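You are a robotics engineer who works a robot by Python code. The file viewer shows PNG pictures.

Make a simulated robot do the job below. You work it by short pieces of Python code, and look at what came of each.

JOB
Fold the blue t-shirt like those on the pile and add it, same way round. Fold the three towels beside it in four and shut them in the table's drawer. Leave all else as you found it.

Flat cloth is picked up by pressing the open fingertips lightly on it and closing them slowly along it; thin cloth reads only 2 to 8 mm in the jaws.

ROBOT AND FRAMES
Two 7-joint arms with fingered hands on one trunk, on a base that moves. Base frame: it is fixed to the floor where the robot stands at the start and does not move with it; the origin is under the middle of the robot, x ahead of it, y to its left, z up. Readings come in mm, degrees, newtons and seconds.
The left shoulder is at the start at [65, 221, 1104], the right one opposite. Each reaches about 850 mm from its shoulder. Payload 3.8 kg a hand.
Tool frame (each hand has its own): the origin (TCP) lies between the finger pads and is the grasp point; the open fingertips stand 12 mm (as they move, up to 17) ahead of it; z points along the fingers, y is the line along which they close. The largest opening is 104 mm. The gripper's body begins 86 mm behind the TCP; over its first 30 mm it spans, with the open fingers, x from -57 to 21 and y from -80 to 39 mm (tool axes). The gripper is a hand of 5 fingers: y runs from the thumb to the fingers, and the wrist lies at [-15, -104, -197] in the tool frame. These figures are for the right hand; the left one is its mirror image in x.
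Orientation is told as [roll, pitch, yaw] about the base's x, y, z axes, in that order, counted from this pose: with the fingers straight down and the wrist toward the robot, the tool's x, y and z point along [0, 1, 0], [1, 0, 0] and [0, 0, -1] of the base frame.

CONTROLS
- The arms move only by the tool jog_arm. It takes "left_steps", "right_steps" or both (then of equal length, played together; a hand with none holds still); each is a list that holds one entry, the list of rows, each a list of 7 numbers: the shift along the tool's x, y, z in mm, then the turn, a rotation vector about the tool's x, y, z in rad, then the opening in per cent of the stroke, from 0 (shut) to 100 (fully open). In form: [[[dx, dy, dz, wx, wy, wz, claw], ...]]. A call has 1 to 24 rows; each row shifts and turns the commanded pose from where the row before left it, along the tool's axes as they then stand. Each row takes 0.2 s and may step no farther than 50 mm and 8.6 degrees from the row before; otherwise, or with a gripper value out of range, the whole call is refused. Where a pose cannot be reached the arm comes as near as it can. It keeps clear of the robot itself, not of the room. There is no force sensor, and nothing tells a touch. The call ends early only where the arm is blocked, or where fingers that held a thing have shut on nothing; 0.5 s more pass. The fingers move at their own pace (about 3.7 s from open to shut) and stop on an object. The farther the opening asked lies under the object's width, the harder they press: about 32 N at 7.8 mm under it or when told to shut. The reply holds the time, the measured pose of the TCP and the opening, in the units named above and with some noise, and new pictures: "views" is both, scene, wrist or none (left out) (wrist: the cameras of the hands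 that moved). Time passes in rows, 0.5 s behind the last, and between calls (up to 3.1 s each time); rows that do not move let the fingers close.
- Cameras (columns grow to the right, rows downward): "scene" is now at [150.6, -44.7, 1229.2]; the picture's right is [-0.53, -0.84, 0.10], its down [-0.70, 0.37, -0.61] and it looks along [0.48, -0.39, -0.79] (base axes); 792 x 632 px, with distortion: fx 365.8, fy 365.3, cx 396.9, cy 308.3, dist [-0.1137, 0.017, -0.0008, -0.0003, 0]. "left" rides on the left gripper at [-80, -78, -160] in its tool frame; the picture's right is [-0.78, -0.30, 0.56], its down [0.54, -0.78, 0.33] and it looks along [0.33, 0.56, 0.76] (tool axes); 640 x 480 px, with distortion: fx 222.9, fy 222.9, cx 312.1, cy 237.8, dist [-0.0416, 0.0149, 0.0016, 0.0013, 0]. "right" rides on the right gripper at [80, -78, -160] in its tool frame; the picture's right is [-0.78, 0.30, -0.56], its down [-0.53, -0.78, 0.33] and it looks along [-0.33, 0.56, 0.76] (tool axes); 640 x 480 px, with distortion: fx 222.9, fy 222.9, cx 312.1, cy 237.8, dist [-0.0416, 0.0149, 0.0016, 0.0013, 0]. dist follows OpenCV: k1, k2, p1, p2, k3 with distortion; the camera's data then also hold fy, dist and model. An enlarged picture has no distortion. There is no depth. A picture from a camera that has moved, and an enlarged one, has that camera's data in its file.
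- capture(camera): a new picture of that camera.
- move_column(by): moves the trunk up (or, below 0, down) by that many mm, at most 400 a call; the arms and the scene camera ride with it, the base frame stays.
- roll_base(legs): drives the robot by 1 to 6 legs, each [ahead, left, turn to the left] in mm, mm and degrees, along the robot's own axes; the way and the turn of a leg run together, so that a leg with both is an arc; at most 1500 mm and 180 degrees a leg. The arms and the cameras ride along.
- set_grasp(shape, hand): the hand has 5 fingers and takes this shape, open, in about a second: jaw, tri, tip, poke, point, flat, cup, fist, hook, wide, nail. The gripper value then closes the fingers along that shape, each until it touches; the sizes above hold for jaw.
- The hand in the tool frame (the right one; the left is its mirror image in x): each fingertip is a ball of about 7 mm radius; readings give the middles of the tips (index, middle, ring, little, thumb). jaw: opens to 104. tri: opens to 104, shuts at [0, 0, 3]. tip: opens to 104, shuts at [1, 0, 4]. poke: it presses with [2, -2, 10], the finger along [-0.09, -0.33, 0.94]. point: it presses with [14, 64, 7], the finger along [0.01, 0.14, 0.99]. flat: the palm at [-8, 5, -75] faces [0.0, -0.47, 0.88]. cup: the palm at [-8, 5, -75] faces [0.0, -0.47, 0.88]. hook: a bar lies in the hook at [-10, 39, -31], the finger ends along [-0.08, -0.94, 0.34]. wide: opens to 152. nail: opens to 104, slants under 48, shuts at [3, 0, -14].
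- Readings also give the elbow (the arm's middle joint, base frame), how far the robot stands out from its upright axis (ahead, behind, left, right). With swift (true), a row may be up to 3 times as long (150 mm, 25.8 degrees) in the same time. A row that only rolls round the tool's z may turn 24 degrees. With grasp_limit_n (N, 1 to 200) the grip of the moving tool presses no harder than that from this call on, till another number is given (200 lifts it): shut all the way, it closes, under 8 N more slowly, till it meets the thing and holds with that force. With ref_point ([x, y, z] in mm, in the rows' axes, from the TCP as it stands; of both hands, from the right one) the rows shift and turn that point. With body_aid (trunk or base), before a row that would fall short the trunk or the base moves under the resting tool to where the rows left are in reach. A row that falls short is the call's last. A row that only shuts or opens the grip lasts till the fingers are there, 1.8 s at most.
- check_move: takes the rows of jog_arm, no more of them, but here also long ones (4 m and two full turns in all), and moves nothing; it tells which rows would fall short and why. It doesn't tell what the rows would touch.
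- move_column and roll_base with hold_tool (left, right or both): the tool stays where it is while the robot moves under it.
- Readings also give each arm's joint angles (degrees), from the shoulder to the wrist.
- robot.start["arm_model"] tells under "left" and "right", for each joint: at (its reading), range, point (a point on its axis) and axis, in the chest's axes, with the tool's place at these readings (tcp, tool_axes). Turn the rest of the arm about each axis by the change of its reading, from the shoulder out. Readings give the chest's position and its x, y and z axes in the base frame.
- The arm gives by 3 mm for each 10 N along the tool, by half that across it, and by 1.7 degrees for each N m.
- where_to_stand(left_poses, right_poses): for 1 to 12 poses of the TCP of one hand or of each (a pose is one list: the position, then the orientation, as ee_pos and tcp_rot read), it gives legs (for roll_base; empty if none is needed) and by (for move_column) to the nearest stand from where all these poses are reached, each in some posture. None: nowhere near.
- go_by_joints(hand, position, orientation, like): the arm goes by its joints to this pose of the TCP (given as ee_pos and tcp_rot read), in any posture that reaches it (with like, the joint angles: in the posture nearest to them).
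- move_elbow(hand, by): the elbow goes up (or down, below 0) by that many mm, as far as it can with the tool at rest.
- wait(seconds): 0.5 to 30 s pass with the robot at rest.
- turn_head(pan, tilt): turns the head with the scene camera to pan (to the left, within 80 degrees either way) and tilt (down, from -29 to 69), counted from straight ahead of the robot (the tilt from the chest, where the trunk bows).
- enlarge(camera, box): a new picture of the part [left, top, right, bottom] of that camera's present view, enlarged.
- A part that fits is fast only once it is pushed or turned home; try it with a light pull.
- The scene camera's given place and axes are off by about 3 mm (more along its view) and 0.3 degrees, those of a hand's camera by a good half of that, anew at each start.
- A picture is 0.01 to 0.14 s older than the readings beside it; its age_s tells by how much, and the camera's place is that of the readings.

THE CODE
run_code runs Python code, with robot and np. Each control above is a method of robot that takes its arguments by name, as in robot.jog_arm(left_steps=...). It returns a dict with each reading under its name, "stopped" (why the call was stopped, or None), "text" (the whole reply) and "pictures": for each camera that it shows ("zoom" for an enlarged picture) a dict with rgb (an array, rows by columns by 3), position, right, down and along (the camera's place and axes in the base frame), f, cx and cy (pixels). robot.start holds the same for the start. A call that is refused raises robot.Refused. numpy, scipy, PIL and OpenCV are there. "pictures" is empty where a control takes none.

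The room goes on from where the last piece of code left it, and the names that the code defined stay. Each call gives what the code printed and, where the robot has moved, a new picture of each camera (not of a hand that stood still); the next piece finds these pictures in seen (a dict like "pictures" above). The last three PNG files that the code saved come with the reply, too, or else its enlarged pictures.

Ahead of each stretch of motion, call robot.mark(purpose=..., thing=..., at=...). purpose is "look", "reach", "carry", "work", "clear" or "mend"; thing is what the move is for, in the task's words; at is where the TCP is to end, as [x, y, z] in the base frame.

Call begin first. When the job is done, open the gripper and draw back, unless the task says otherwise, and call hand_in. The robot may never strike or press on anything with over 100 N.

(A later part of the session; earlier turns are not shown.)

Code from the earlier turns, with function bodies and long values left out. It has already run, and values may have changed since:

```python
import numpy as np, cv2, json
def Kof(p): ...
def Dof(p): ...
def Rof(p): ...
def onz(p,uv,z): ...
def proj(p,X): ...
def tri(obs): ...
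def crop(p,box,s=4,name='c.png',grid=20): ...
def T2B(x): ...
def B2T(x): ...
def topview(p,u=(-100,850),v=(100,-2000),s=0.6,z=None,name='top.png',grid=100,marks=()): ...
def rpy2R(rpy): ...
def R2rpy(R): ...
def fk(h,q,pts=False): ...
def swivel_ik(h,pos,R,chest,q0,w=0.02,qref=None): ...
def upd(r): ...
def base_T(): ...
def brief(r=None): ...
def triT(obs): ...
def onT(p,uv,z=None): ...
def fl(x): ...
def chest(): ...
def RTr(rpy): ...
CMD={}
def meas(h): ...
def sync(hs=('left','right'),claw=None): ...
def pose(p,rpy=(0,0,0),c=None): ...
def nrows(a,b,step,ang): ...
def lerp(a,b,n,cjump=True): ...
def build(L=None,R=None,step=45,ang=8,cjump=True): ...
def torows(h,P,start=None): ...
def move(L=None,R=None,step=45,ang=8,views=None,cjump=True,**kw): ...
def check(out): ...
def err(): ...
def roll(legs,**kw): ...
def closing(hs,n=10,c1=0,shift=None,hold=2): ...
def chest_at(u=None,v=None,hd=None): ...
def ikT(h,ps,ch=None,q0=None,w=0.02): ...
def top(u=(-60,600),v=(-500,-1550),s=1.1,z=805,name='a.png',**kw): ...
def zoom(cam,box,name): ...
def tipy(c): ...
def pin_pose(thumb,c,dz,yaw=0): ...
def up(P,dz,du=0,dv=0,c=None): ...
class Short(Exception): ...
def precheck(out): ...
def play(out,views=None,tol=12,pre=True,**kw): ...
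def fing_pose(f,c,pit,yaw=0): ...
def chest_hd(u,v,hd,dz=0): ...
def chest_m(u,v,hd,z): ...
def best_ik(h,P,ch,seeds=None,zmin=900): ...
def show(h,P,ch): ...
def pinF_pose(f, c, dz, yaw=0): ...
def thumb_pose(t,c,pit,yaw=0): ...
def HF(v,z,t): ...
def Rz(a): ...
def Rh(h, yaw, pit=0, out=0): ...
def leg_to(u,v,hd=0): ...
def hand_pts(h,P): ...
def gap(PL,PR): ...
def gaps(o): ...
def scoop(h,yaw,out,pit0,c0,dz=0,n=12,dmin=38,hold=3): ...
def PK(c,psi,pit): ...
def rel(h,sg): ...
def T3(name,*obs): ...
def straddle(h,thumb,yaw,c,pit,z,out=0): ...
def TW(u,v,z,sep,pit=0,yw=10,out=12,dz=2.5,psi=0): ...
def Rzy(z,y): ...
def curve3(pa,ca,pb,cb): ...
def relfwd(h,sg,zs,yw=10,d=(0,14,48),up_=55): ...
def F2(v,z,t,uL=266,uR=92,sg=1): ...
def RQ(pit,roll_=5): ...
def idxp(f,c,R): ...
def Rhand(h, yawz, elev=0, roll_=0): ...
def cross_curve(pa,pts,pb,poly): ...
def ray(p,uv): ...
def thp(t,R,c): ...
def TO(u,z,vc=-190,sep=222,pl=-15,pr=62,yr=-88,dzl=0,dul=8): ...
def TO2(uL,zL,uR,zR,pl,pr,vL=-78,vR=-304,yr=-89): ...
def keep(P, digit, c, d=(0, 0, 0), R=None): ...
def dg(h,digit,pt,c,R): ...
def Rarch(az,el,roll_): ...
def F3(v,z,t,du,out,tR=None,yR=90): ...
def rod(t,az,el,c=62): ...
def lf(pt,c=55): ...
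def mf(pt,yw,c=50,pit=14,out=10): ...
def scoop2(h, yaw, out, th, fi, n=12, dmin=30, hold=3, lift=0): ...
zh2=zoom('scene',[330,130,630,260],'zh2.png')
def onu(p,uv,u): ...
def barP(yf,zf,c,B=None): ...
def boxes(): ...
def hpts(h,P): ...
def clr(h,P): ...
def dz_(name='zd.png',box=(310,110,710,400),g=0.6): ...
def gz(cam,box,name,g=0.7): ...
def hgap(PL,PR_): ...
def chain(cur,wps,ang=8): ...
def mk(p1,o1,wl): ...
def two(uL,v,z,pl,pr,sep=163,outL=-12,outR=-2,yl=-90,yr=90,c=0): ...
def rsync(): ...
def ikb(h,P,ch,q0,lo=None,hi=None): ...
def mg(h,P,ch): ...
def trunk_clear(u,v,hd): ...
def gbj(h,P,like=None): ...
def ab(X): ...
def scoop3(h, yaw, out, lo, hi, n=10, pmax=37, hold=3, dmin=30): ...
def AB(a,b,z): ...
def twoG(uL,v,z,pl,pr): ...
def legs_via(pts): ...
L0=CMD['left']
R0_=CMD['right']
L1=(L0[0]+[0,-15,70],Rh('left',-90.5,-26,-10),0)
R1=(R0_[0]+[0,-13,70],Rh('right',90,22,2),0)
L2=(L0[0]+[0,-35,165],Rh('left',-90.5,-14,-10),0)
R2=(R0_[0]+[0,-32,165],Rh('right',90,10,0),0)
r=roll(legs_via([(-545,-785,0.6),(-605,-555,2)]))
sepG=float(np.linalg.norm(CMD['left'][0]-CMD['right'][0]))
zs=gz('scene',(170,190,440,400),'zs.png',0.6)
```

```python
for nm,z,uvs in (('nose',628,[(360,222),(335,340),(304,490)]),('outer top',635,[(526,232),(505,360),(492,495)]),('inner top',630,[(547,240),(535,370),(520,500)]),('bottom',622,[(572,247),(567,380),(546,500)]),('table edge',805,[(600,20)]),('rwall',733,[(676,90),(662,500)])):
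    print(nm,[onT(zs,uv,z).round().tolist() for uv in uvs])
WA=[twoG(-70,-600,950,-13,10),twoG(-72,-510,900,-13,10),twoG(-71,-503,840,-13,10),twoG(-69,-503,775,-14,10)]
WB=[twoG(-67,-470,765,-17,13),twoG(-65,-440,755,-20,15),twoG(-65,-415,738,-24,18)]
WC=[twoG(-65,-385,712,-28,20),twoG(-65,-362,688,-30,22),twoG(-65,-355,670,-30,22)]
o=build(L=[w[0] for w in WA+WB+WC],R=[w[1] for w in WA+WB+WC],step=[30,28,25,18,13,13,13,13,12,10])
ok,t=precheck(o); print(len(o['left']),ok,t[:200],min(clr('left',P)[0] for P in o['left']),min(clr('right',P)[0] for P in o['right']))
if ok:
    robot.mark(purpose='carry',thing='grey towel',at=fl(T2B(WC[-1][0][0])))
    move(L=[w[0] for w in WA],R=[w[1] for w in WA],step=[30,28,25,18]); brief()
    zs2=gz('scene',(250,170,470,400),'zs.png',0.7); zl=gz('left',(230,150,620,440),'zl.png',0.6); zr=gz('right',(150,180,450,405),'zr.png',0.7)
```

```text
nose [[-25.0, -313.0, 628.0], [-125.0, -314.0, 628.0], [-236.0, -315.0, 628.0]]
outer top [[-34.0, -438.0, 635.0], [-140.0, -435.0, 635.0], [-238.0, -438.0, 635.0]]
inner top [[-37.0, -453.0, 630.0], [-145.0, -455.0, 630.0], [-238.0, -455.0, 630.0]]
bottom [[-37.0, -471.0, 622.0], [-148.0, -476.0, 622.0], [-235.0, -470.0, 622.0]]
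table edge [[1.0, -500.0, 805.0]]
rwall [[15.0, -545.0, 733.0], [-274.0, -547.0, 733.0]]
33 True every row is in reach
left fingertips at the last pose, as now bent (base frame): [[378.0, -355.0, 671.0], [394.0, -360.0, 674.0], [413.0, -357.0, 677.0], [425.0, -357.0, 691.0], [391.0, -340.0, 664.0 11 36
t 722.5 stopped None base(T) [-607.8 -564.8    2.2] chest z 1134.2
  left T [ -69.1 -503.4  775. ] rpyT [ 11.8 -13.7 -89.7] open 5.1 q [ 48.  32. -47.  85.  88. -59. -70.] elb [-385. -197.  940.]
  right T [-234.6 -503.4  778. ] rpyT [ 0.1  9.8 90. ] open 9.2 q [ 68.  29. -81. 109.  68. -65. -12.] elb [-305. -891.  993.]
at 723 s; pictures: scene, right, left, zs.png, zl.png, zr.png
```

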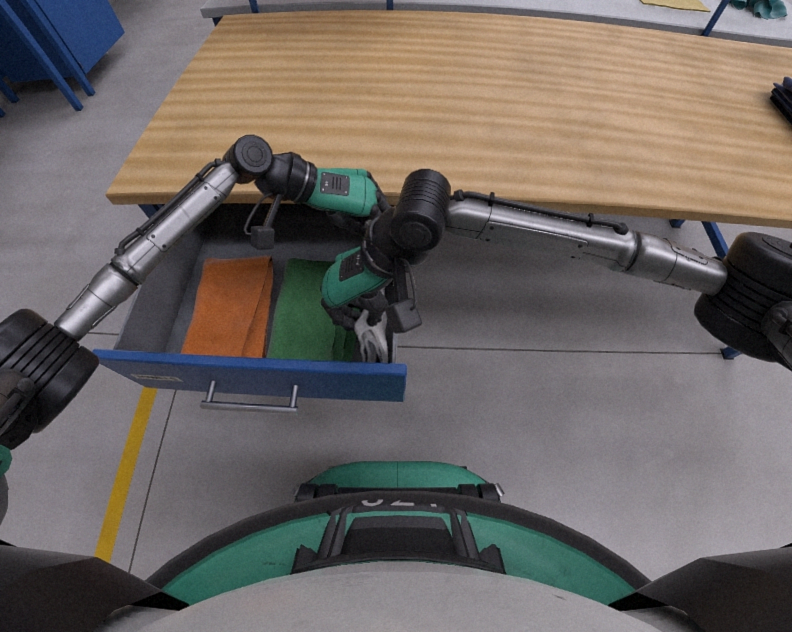

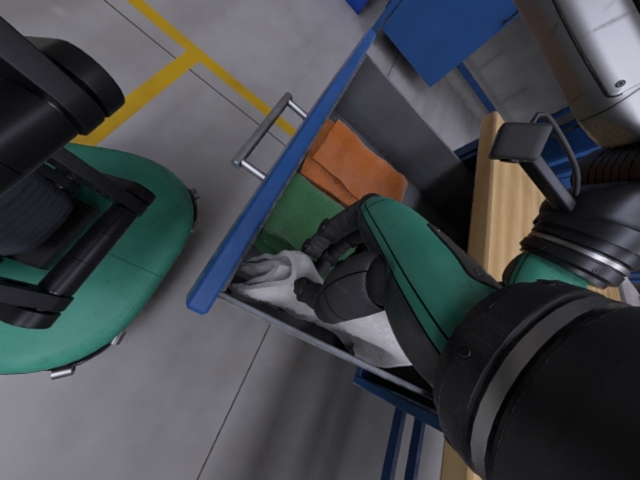

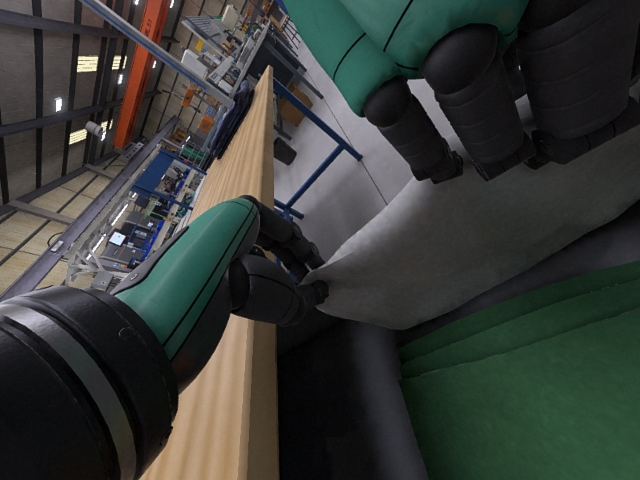

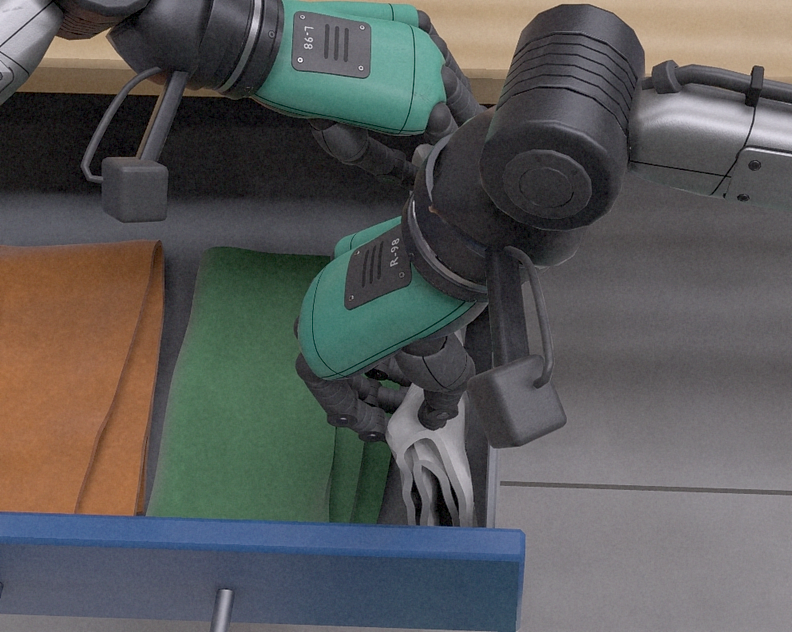

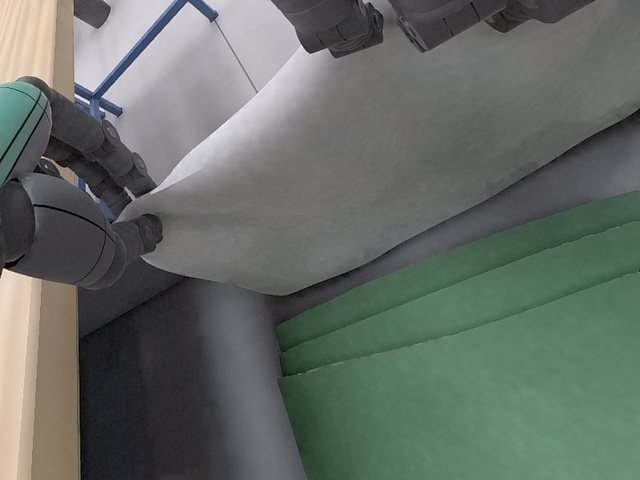

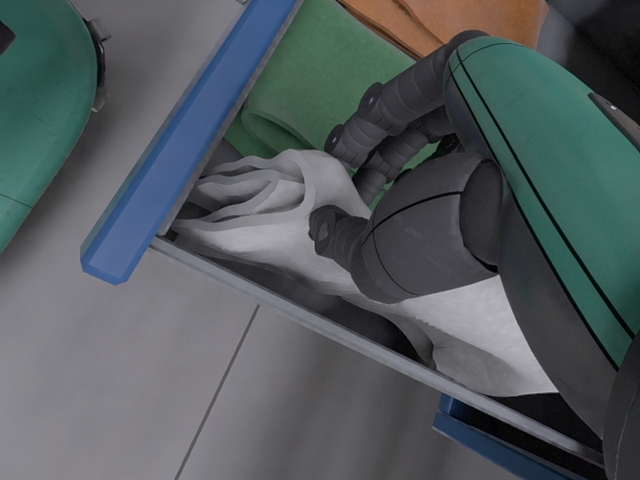

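```python
WB=[twoG(-67,-482,765,-16,12),twoG(-66,-442,754,-20,15),twoG(-66,-412,736,-24,18)]
move(L=[w[0] for w in WB],R=[w[1] for w in WB],step=13); brief()
zs2=gz('scene',(220,190,440,400),'zs.png',0.7); zl=gz('left',(230,150,620,440),'zl.png',0.6); zr=gz('right',(150,180,450,405),'zr.png',0.7)
```

```text
t 725.3 stopped None base(T) [-607.8 -564.8    2.2] chest z 1134.2
  left T [ -65.7 -412.8  736.6] rpyT [ 12.1 -23.9 -90.2] open 4.8 q [ 40.  35. -35.  71. 106. -66. -96.] elb [-413. -184.  927.]
  right T [-231.7 -412.4  739.2] rpyT [-0.1 17.8 89.9] open 8.2 q [ 69.   5. -86.  86.  63. -70.  -8.] elb [-288. -772.  982.]
at 726 s; pictures: scene, right, left, zs.png, zl.png, zr.png
```

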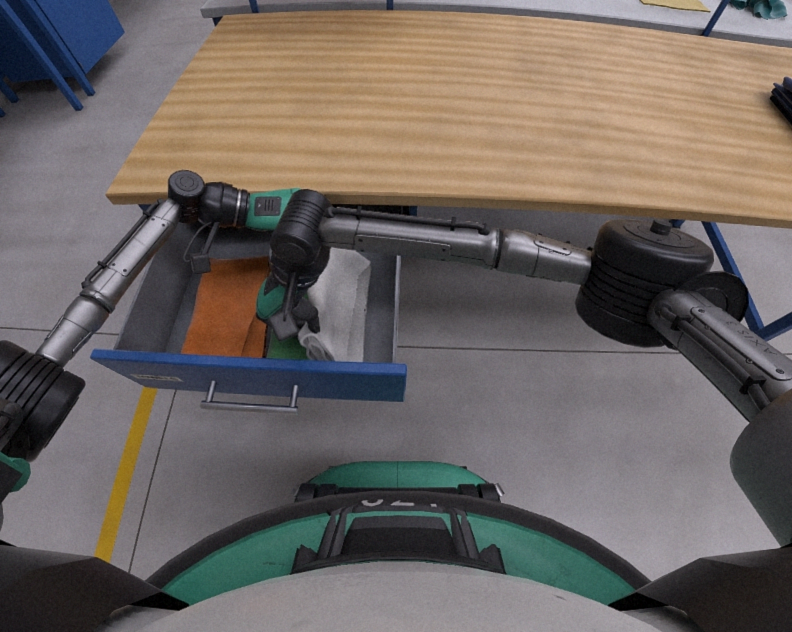

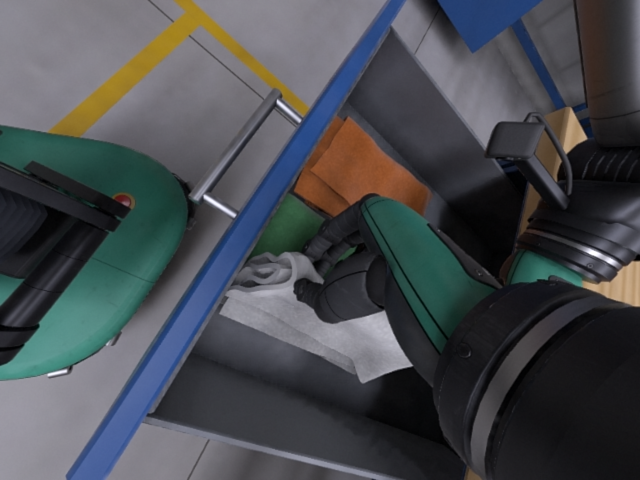

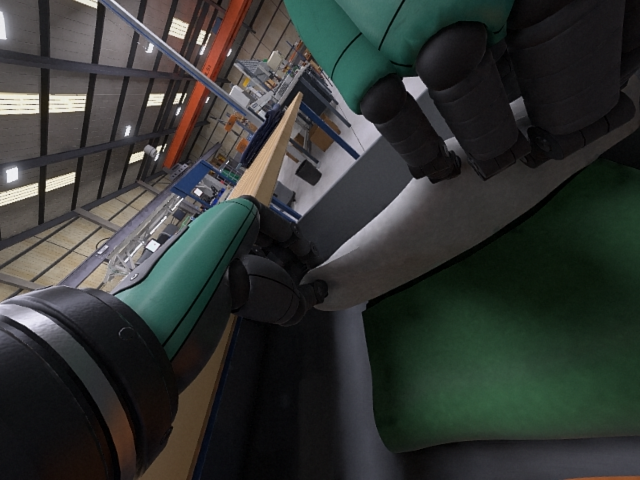

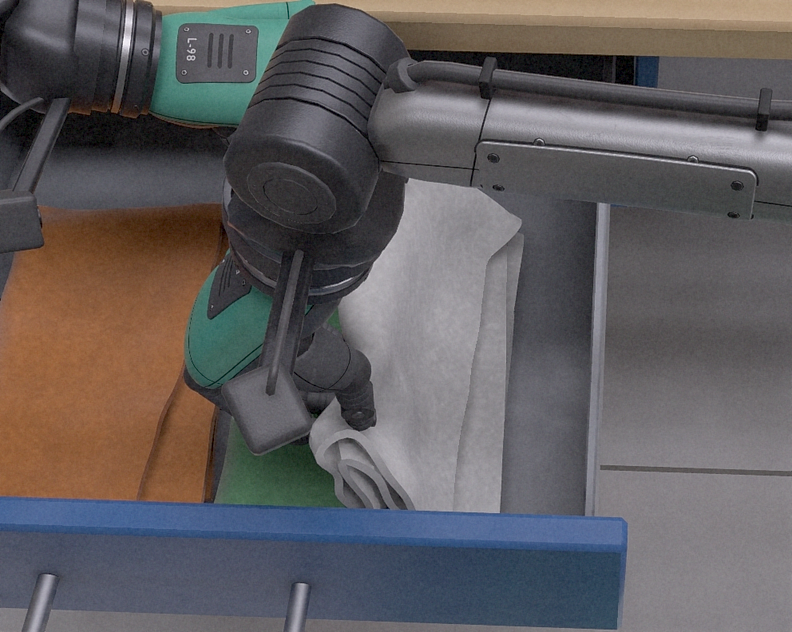

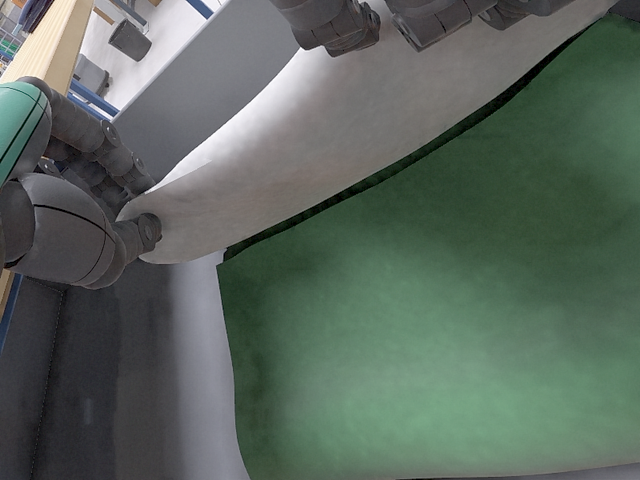

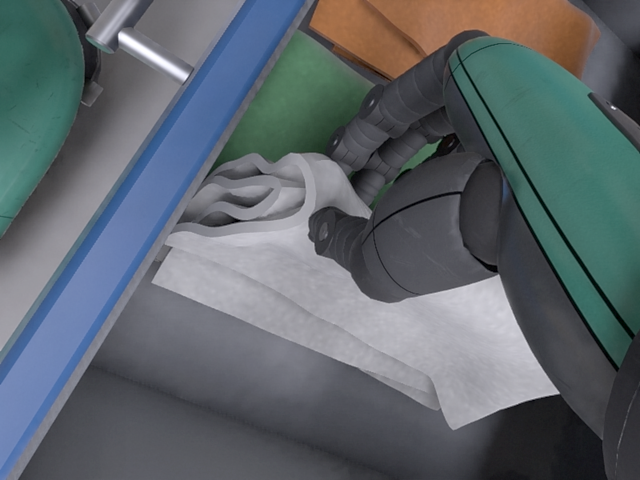

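```python
WC=[twoG(-66,-386,712,-28,20),twoG(-66,-366,689,-30,22),twoG(-66,-360,671,-30,22)]
move(L=[w[0] for w in WC],R=[w[1] for w in WC],step=[13,12,10]); brief(); err()
zs2=gz('scene',(200,190,440,400),'zs.png',0.7); zl=gz('left',(230,150,620,440),'zl.png',0.6); zr=gz('right',(150,180,470,420),'zr.png',0.7)
```

```text
t 727.6 stopped None base(T) [-607.8 -564.8    2.2] chest z 1135.2
  left T [ -65.7 -360.8  671.2] rpyT [ 12.  -30.  -89.9] open 4.8 q [  44.   28.  -32.   42.  113.  -77. -118.] elb [-390. -213.  926.]
  right T [-231.9 -360.4  674.6] rpyT [ 0.2 22.  90.1] open 7.5 q [ 65. -11. -90.  61.  61. -65. -14.] elb [-314. -689.  970.]
  left meas-cmd [ 0.3 -0.8  0.2] deg [-0.  -0.   0.1] open 4.8 tips [[-5.7, 10.4, 4.2], [10.7, 10.4, 5.3], [27.8, 4.4, 0.3], [42.6, 6.6, -12.2], [-0.3, -9.5, 2.2]]
  right meas-cmd [-0.3 -0.4  0.6] deg [-0.   0.2  0. ] open 7.5 tips [[5.2, 12.3, 3.6], [-11.0, 12.3, 4.0], [-26.0, 7.0, 0.6], [-41.9, 8.5, -12.3], [-1.2, -8.3, 1.3]]
at 728 s; pictures: scene, right, left, zs.png, zl.png, zr.png
```

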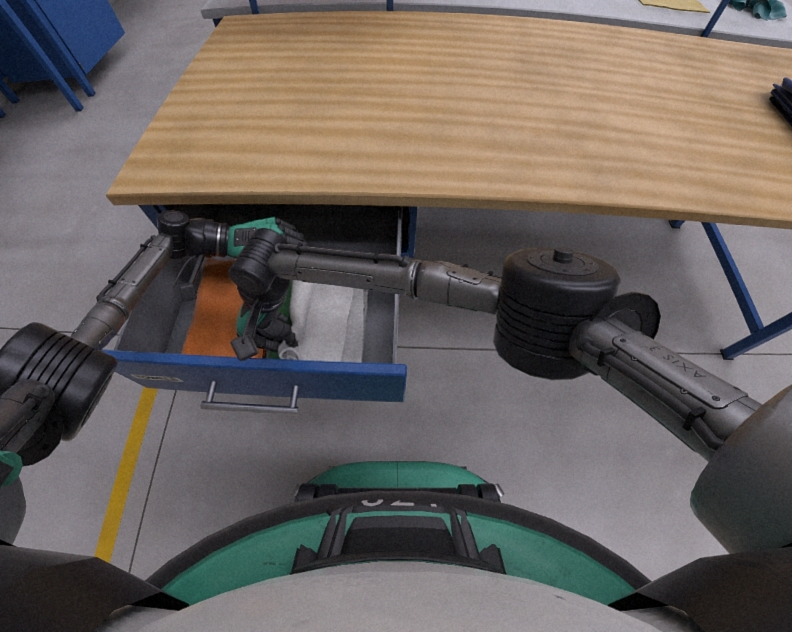

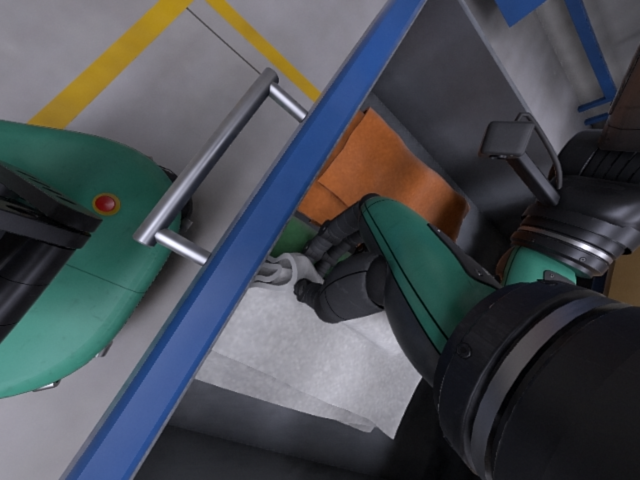

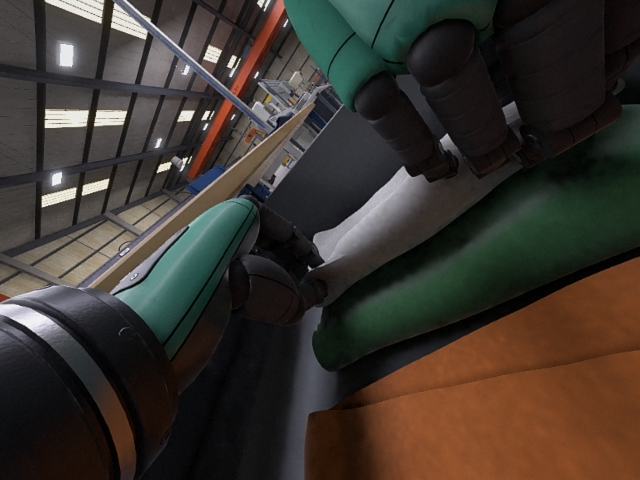

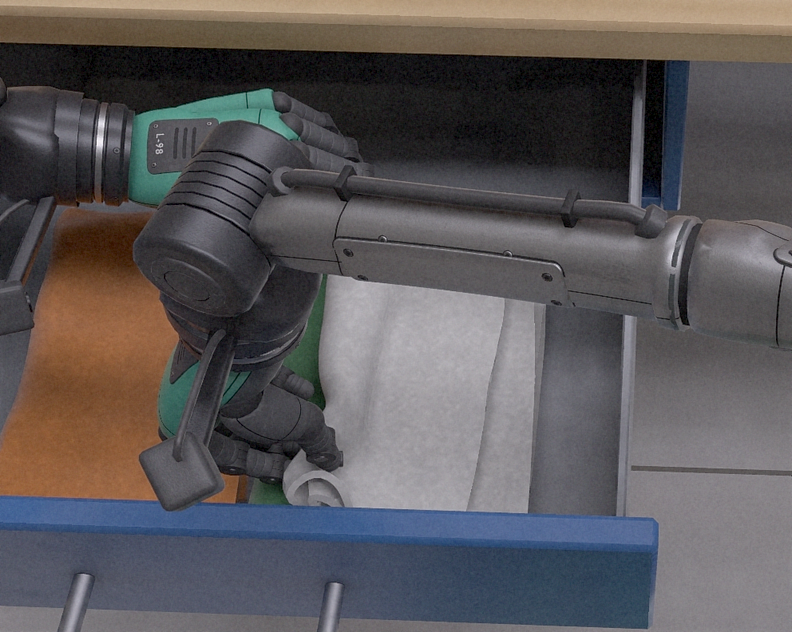

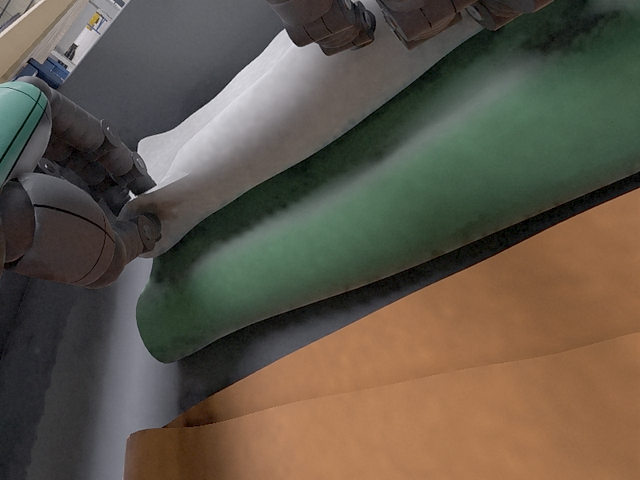

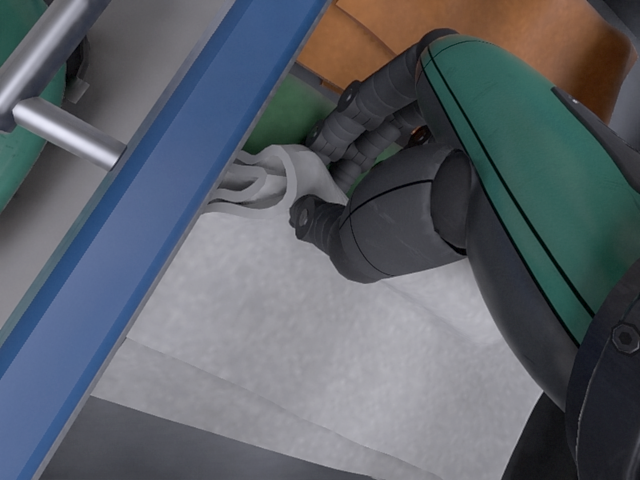

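```python
L0=CMD['left']; R0_=CMD['right']; n=10
o={'left':[(L0[0]+np.array([0,5,22])*k/n,L0[1],62*k/n) for k in range(1,n+1)],'right':[(R0_[0]+np.array([0,5,18])*k/n,R0_[1],62*k/n) for k in range(1,n+1)]}
for h in o: o[h]+=[o[h][-1]]
robot.mark(purpose='clear',thing='grey towel',at=fl(T2B([-120,-330,820])))
play(o); brief()
zl=gz('left',(230,150,620,440),'zl.png',0.6); zr=gz('right',(150,180,470,420),'zr.png',0.7)
```

```text
t 730.2 stopped None base(T) [-607.8 -564.8    2.2] chest z 1135.0
  left T [ -66.4 -355.7  693.1] rpyT [ 12.  -29.9 -89.9] open 62.2 q [  42.   31.  -31.   49.  114.  -76. -114.] elb [-400. -199.  926.]
  right T [-232.  -354.8  692.1] rpyT [ 0.1 21.9 90. ] open 65.6 q [ 67. -12. -90.  62.  62. -66. -13.] elb [-308. -688.  980.]
at 730 s; pictures: scene, right, left, zl.png, zr.png
```

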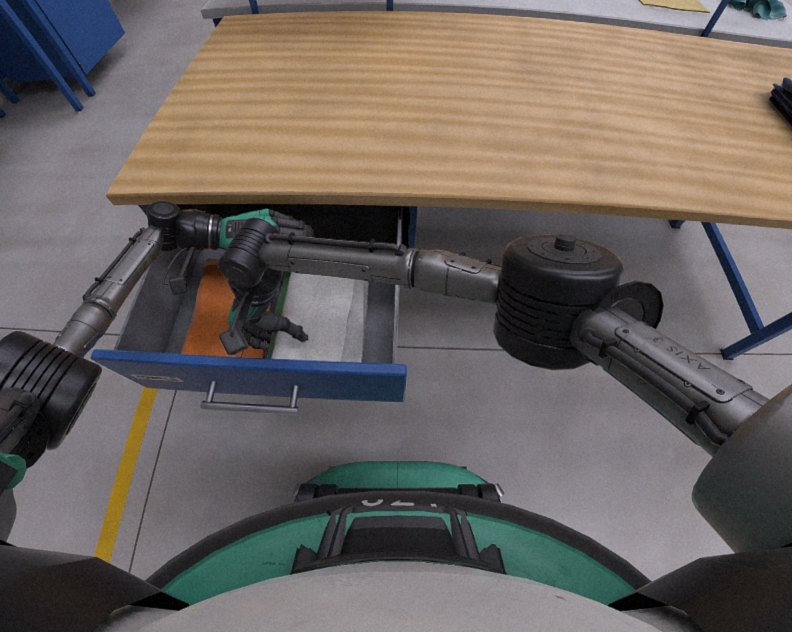

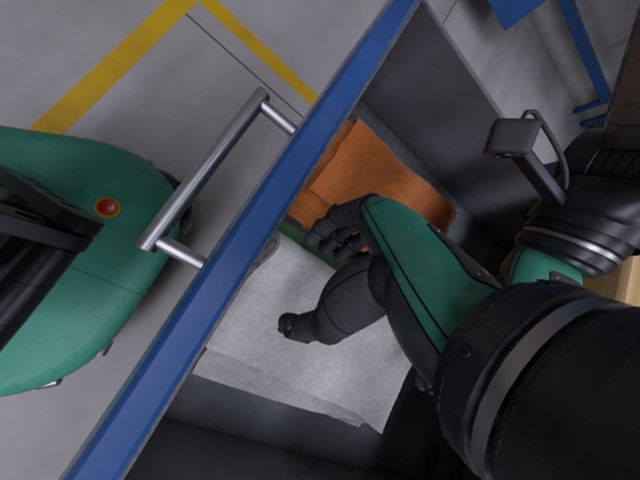

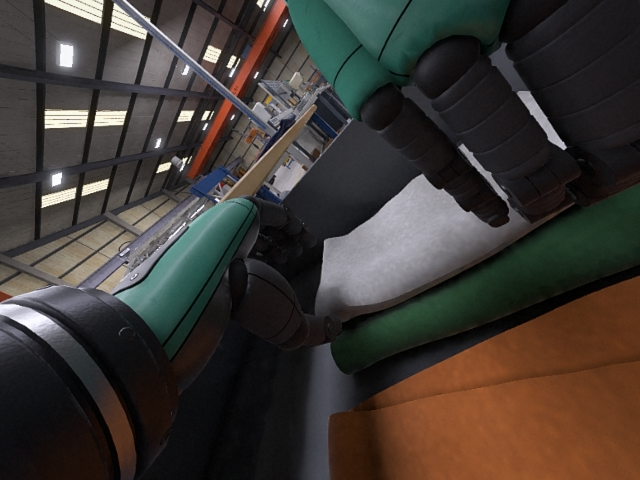

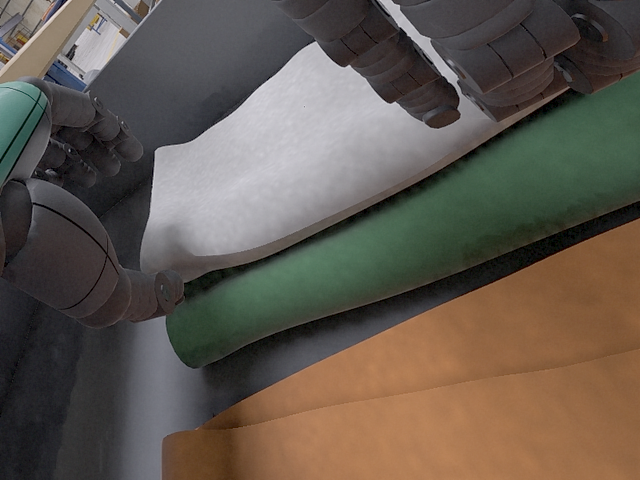

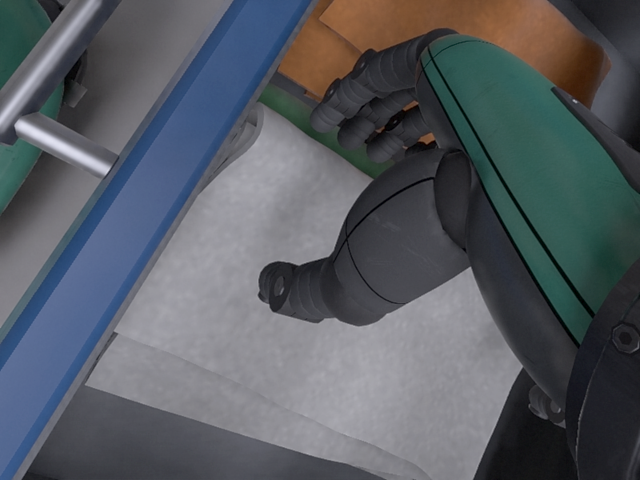

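```python
L0=CMD['left']; R0_=CMD['right']
L1=(L0[0]+[-8,-4,55],Rh('left',-90,-26,-12),50); R1=(R0_[0]+[0,-10,55],Rh('right',90,18,0),60)
L2=pose([-110,-330,830],Rh('left',-75,-28,-6),30); R2=pose([-232,-520,850],Rh('right',85,10,0),60)
L3=pose([-230,-250,850],Rh('left',-45,-38,0),10); R3=pose([-215,-720,930],Rh('right',65,0,0),60)
o=build(L=[L1,L2,L3],R=[R1,R2,R3],step=[25,42,45])
ok,t=precheck(o); print(len(o['left']),ok,t[:200],[clr('left',P)[0] for P in o['left']],[clr('right',P)[0] for P in o['right']],min(hgap(a,b) for a,b in zip(o['left'],o['right'])))
for v,z,yaw,pit in ((-320,718,-15,-55),(-190,700,-12,-50),(-200,715,-15,-55)):
    Rp=Rh('left',yaw,pit,0)
    L4=pose([-345,v+15,790],Rh('left',yaw-8,pit+5,0),0); L5=pose([-335,v,z],Rp,0); L6=pose([-8,v,z],Rp,0)
    rows=o['left']+chain(L3,[(L4,35),(L5,25),(L6,30)])
    ok2,t=precheck({'left':rows,'right':o['right']+[R3]*(len(rows)-len(o['right']))}); print(v,z,len(rows),ok2,t[:220])
oOut=o
```

```text
13 True every row is in reach
left fingertips at the last pose, as now bent (base frame): [[284.0, -218.0, 871.0], [300.0, -212.0, 871.0], [315.0, -204.0, 875.0], [327.0, -193.0, 886.0], [266.0, -158.0, 823.0 [18, 20, 20, 26, 33, 43, 56, 71, 93, 117, 113, 102, 91] [42, 42, 42, 43, 47, 58, 73, 91, 109, 127, 150, 181, 198] 45
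-320 718 32 True every row is in reach
left fingertips at the last pose, as now bent (base frame): [[470.0, -357.0, 748.0], [481.0, -344.0, 748.0], [489.0, -329.0, 751.0], [491.0, -312.0, 760.0], [438.0, -324.0, 684.0]]
right fingertips 
-190 700 33 True every row is in reach
left fingertips at the last pose, as now bent (base frame): [[525.0, -238.0, 728.0], [535.0, -224.0, 728.0], [542.0, -209.0, 731.0], [545.0, -192.0, 740.0], [486.0, -203.0, 668.0]]
right fingertips 
-200 715 33 True every row is in reach
left fingertips at the last pose, as now bent (base frame): [[517.0, -247.0, 745.0], [528.0, -233.0, 745.0], [536.0, -218.0, 748.0], [539.0, -201.0, 757.0], [485.0, -213.0, 681.0]]
right fingertips
at 730 s; pictures: scene
```

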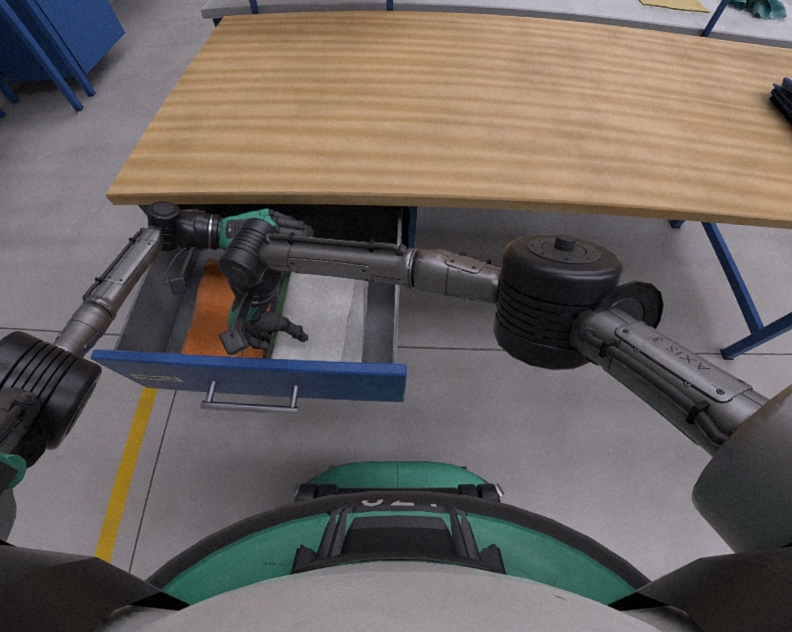

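```python
robot.mark(purpose='reach',thing='drawer',at=fl(T2B([-335,-200,700])))
play(oOut); brief()
zs=gz('scene',(160,210,420,400),'zs.png',0.7); zl=gz('left',(250,200,640,480),'zl.png',0.6); zr=gz('right',(170,0,470,225),'zr.png',0.7)
```

```text
t 733.9 stopped None base(T) [-607.8 -564.8    2.2] chest z 1134.5
  left T [-230.9 -251.4  850.6] rpyT [  0.  -37.6 -45.1] open 10.9 q [-41.  49.  34. 120. 131. -44. -83.] elb [-688. -114.  995.]
  right T [-215.5 -719.9  930.5] rpyT [ 0.  -0.1 65.3] open 64.3 q [ 65.  81. -55. 134.  96. -58. -14.] elb [ -466. -1066.  1104.]
at 734 s; pictures: scene, right, left, zs.png, zl.png, zr.png
```

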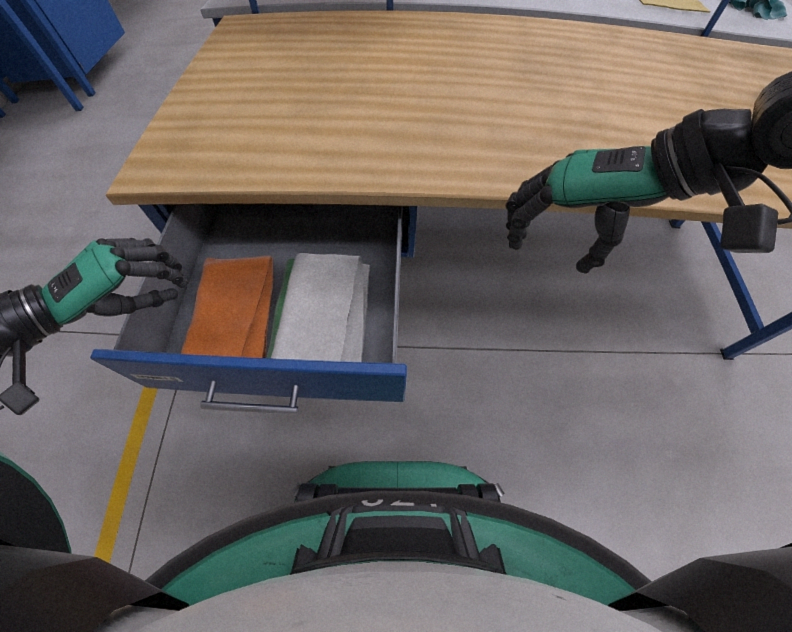

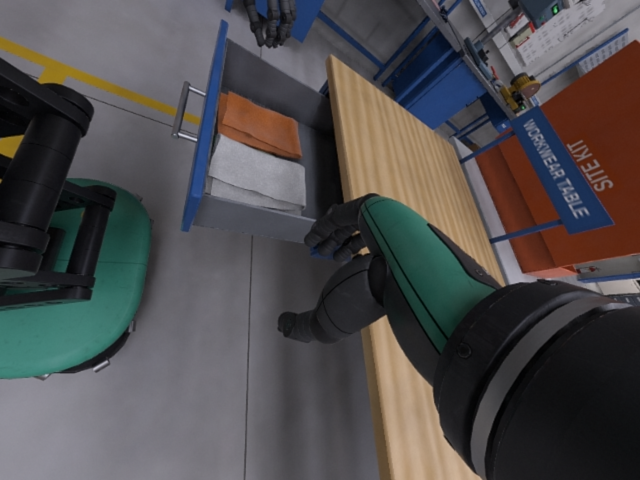

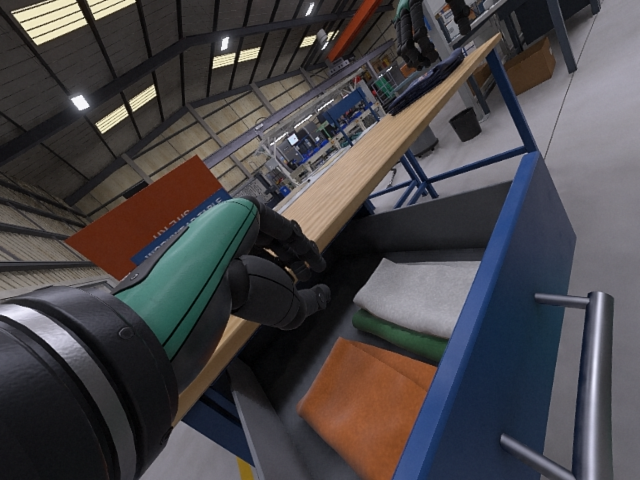

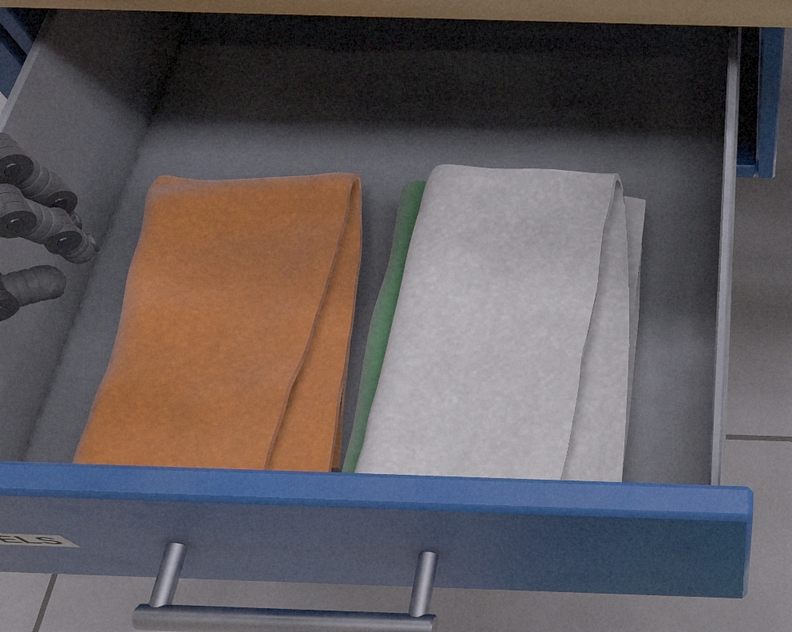

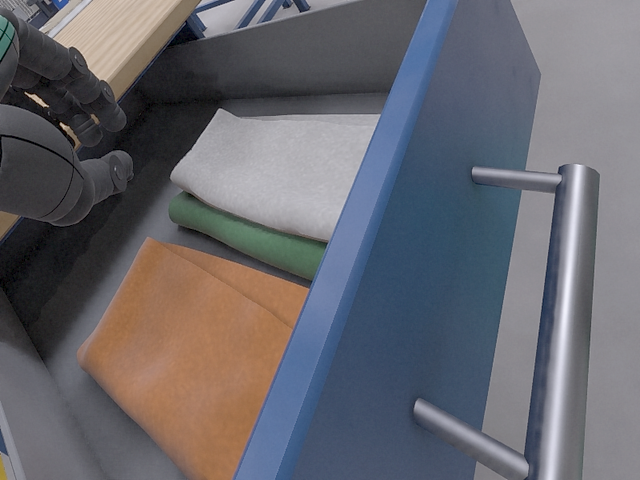

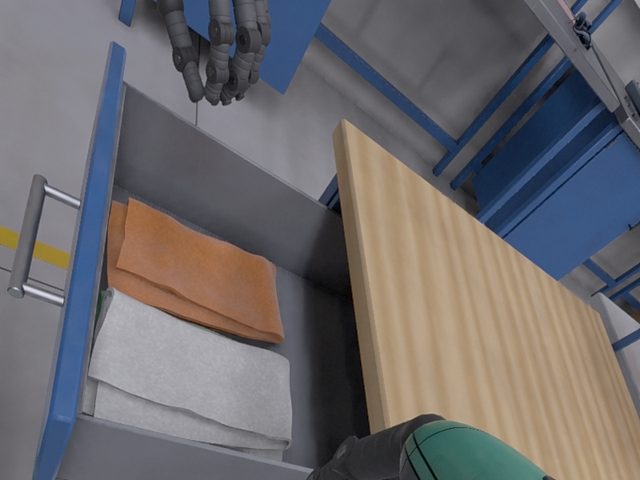

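```python
Rp=Rh('left',-12,-50,0); v,z=-190,700
L4=pose([-347,v-5,795],Rh('left',-20,-46,0),0); L5=pose([-335,v,z],Rp,0)
o=build(L=[L4,L5],step=[35,25])
bar=lambda P: round(min(np.hypot(np.hypot(p[0]+343,p[2]-678),max(0,p[1]+241,-398-p[1]))-rr-6 for p,rr in hpts('left',P)))
print([clr('left',P)[0] for P in o['left']],[bar(P) for P in o['left']])
o['left']+=chain(L5,[(pose([-315,v,z],Rp,0),10),(pose([-60,v,z],Rp,0),24),(pose([-32,v,z],Rp,0),14)])
ok,t=precheck(o); print(ok,t[:100],len(o['left']))
if ok and min(clr('left',P)[0] for P in o['left'][:8])>8:
    n0=len(build(L=[L4,L5],step=[35,25])['left'])
    play({'left':o['left'][:n0]},grasp_limit_n=40)
    robot.mark(purpose='work',thing='drawer',at=fl(T2B([-10,v,z])))
    try: play({'left':o['left'][n0:]},tol=20)
    except Short: pass
    brief(); err()
    zs=gz('scene',(130,170,450,300),'zs.png',0.7)
```

```text
[74, 57, 46, 41, 45, 26, 18, 16, 14] [163, 143, 126, 113, 106, 84, 65, 49, 38]
True every row is in reach
left fingertips at the last pose, as now bent (base frame): [[489.0, -219.0, 7 24
t 740.3 stopped None base(T) [-607.8 -564.8    2.2] chest z 1135.3
  left T [ -36.1 -192.2  699.5] rpyT [  0.  -50.  -12.1] open 0.0 q [   9.   17.   14.   72.  123.  -34. -110.] elb [-535. -248.  852.]
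  right T [-216.1 -720.2  931.1] rpyT [-0.1 -0.2 64.8] open 64.3 q [ 65.  81. -55. 134.  96. -58. -14.] elb [ -467. -1065.  1105.]
  left meas-cmd [-4.1 -2.2 -0.5] deg [-0.  -0.  -0.1] open 0.0 tips [[-7.3, 2.9, 4.2], [10.5, -2.0, 1.0], [27.3, 0.1, -0.7], [41.6, 5.6, -12.1], [0.6, -6.6, 1.6]]
  right meas-cmd [-1.1 -0.2  1.1] deg [ 0.1 -0.2 -0.2] open 64.3 tips [[5.8, 38.3, 4.3], [-11.6, 38.0, 4.3], [-27.8, 39.1, 0.0], [-42.2, 37.8, -9.7], [0.1, -39.1, 4.0]]
at 740 s; pictures: scene, left, zs.png
```

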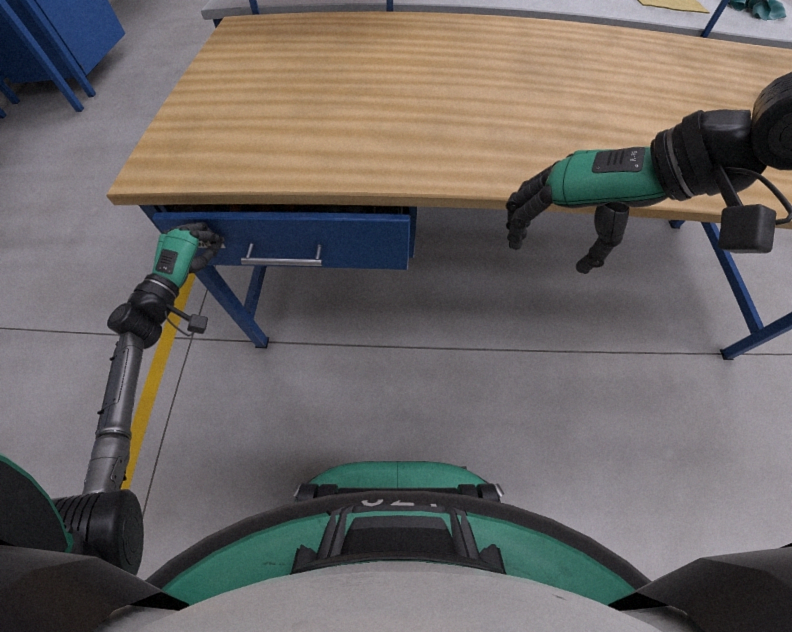

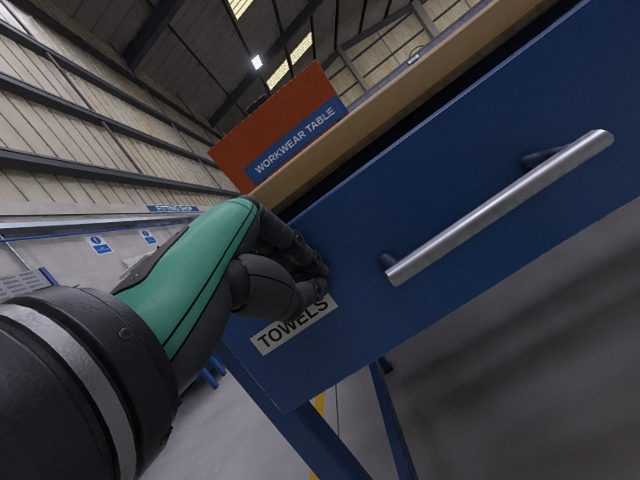

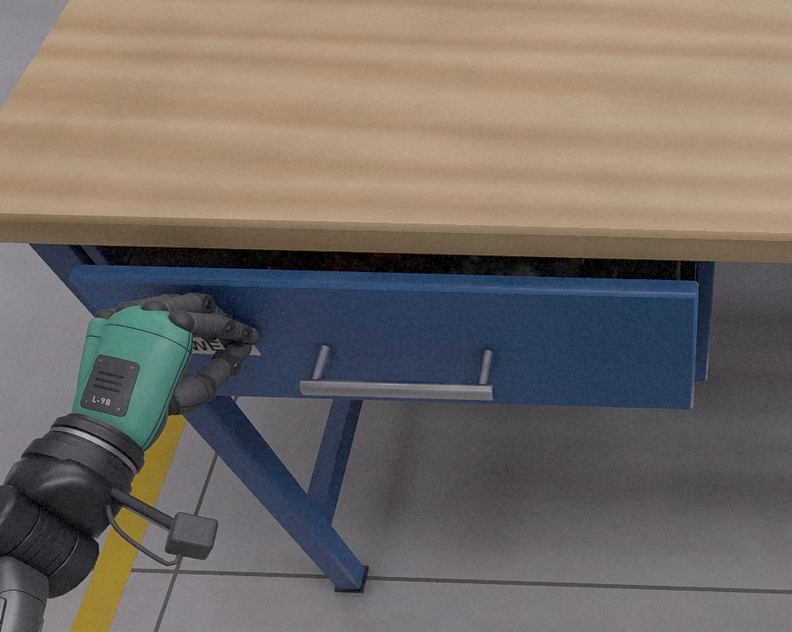

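```python
print('bar',onT(zs,(301,386),673).round(1),onT(zs,(492,393),673).round(1),'roots',onT(zs,(324,350),673).round(1),onT(zs,(488,354),673).round(1),'bottom R',onT(zs,(690,408),604).round(1))
print('ref closed: bar u -33, roots u +6.5, bottom u +4')
```

```text
bar [ -58.1 -238.6  673. ] [ -59.4 -398.7  673. ] roots [ -19.8 -248.9  673. ] [ -19.  -389.7  673. ] bottom R [ -20.5 -563.6  604. ]
ref closed: bar u -33, roots u +6.5, bottom u +4
at 740 s; pictures: none, as the robot has not moved
```

```python
P=CMD['left']
move(L=[up(P,0,20,0),up(P,0,29,0)],step=[10,4.5],tol=25); err()
zs=gz('scene',(130,170,450,300),'zs.png',0.7)
```

```text
left meas-cmd [-5.8 -2.4  0.2] deg [ 0.1 -0.3 -0. ] open 0.0 tips [[-5.6, 4.0, 3.7], [11.2, -2.4, 0.8], [27.7, 0.1, -1.8], [41.6, 5.6, -12.1], [0.6, -6.6, 1.6]]
  right meas-cmd [-1.8 -0.4  1.5] deg [ 0.1 -0.2 -0.2] open 64.3 tips [[5.8, 38.3, 4.3], [-11.6, 38.0, 4.3], [-27.8, 39.1, 0.0], [-42.2, 37.8, -9.7], [0.1, -39.1, 4.0]]
at 742 s; pictures: scene, left, zs.png
```

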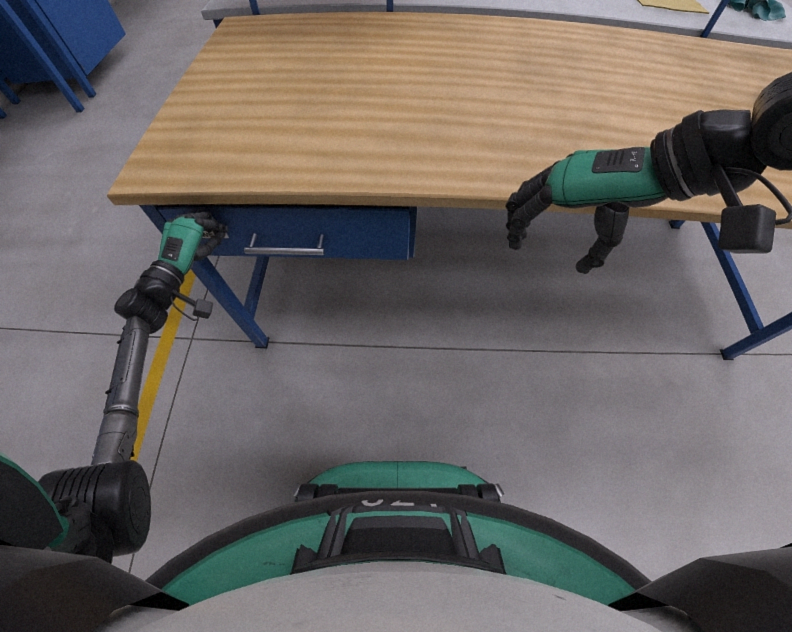

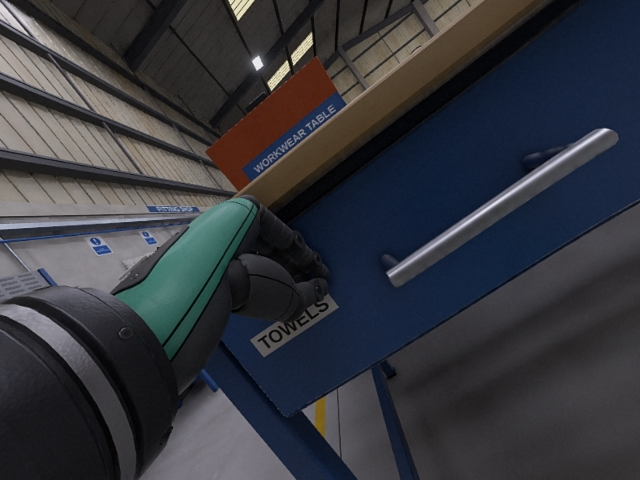

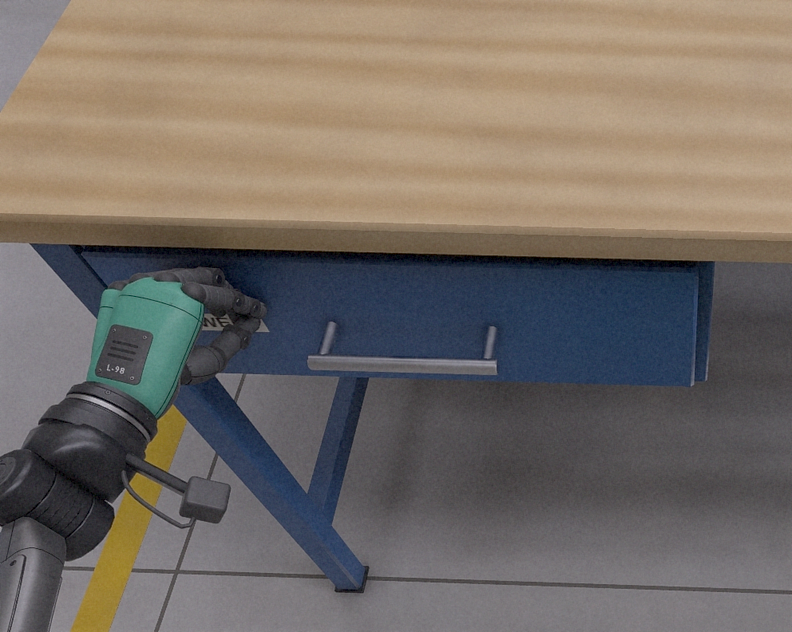

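```python
print('bar',onT(zs,(308,362),673).round(1),onT(zs,(497,367),673).round(1),'roots',onT(zs,(331,326),673).round(1),onT(zs,(492,330),673).round(1),'bottom R',onT(zs,(691,386),604).round(1))
print('start',onT(zh2,(265,401),673).round(1),onT(zh2,(469,401),673).round(1),onT(zh2,(275,361),673).round(1),onT(zh2,(625,421),604).round(1))
print('table edge now/start',onT(zs,(400,220),805).round(1),onT(zh2,(300,238),805).round(1), onT(zs,(400,252),778).round(1),onT(zh2,(300,273),778).round(1))
```

```text
bar [ -33.3 -238.1  673. ] [ -32.8 -399.1  673. ] roots [   6.4 -248.6  673. ] [   7.  -389.4  673. ] bottom R [   4.2 -564.   604. ]
start [ -33.5 -240.4  673. ] [ -33.3 -400.4  673. ] [   7.9 -250.4  673. ] [   3.8 -562.1  604. ]
table edge now/start [  -3.2 -347.9  805. ] [  -7.3 -252.7  805. ] [  -7.9 -341.3  778. ] [  -9.9 -256.   778. ]
at 742 s; pictures: none, as the robot has not moved
```

```python
a=meas('left')[0]
move(L=[up(CMD['left'],0,4,0)],step=4,tol=25); err(); print((meas('left')[0]-a).round(1))
zs2=gz('scene',(130,170,450,300),'zs.png',0.7)
g0=cv2.cvtColor(zs['rgb'],cv2.COLOR_RGB2GRAY).astype('f4'); g1=cv2.cvtColor(zs2['rgb'],cv2.COLOR_RGB2GRAY).astype('f4')
print('handle shift px',cv2.phaseCorrelate(g0[300:400,295:520],g1[300:400,295:520])[0],'leg shift px',cv2.phaseCorrelate(g0[480:610,280:420],g1[480:610,280:420])[0])
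```

```text
left meas-cmd [-8.6 -2.5  1.3] deg [ 0.3 -0.3  0.3] open 0.0 tips [[-5.6, 4.0, 3.7], [11.6, -4.1, -0.2], [26.1, -3.2, -1.6], [41.6, 5.6, -12.1], [-0.4, -7.7, 2.6]]
  right meas-cmd [-2.7 -0.5  1.6] deg [ 0.1 -0.2 -0.2] open 64.3 tips [[5.8, 38.3, 4.3], [-11.6, 38.0, 4.3], [-27.8, 39.1, 0.0], [-42.2, 37.8, -9.7], [0.1, -39.1, 4.0]]
[ 1.2 -0.1  1.1]
handle shift px (0.5909237698298426, -0.05844654706872632) leg shift px (0.10848365662909032, 0.6539263354866307)
at 742 s; pictures: scene, zs.png
```

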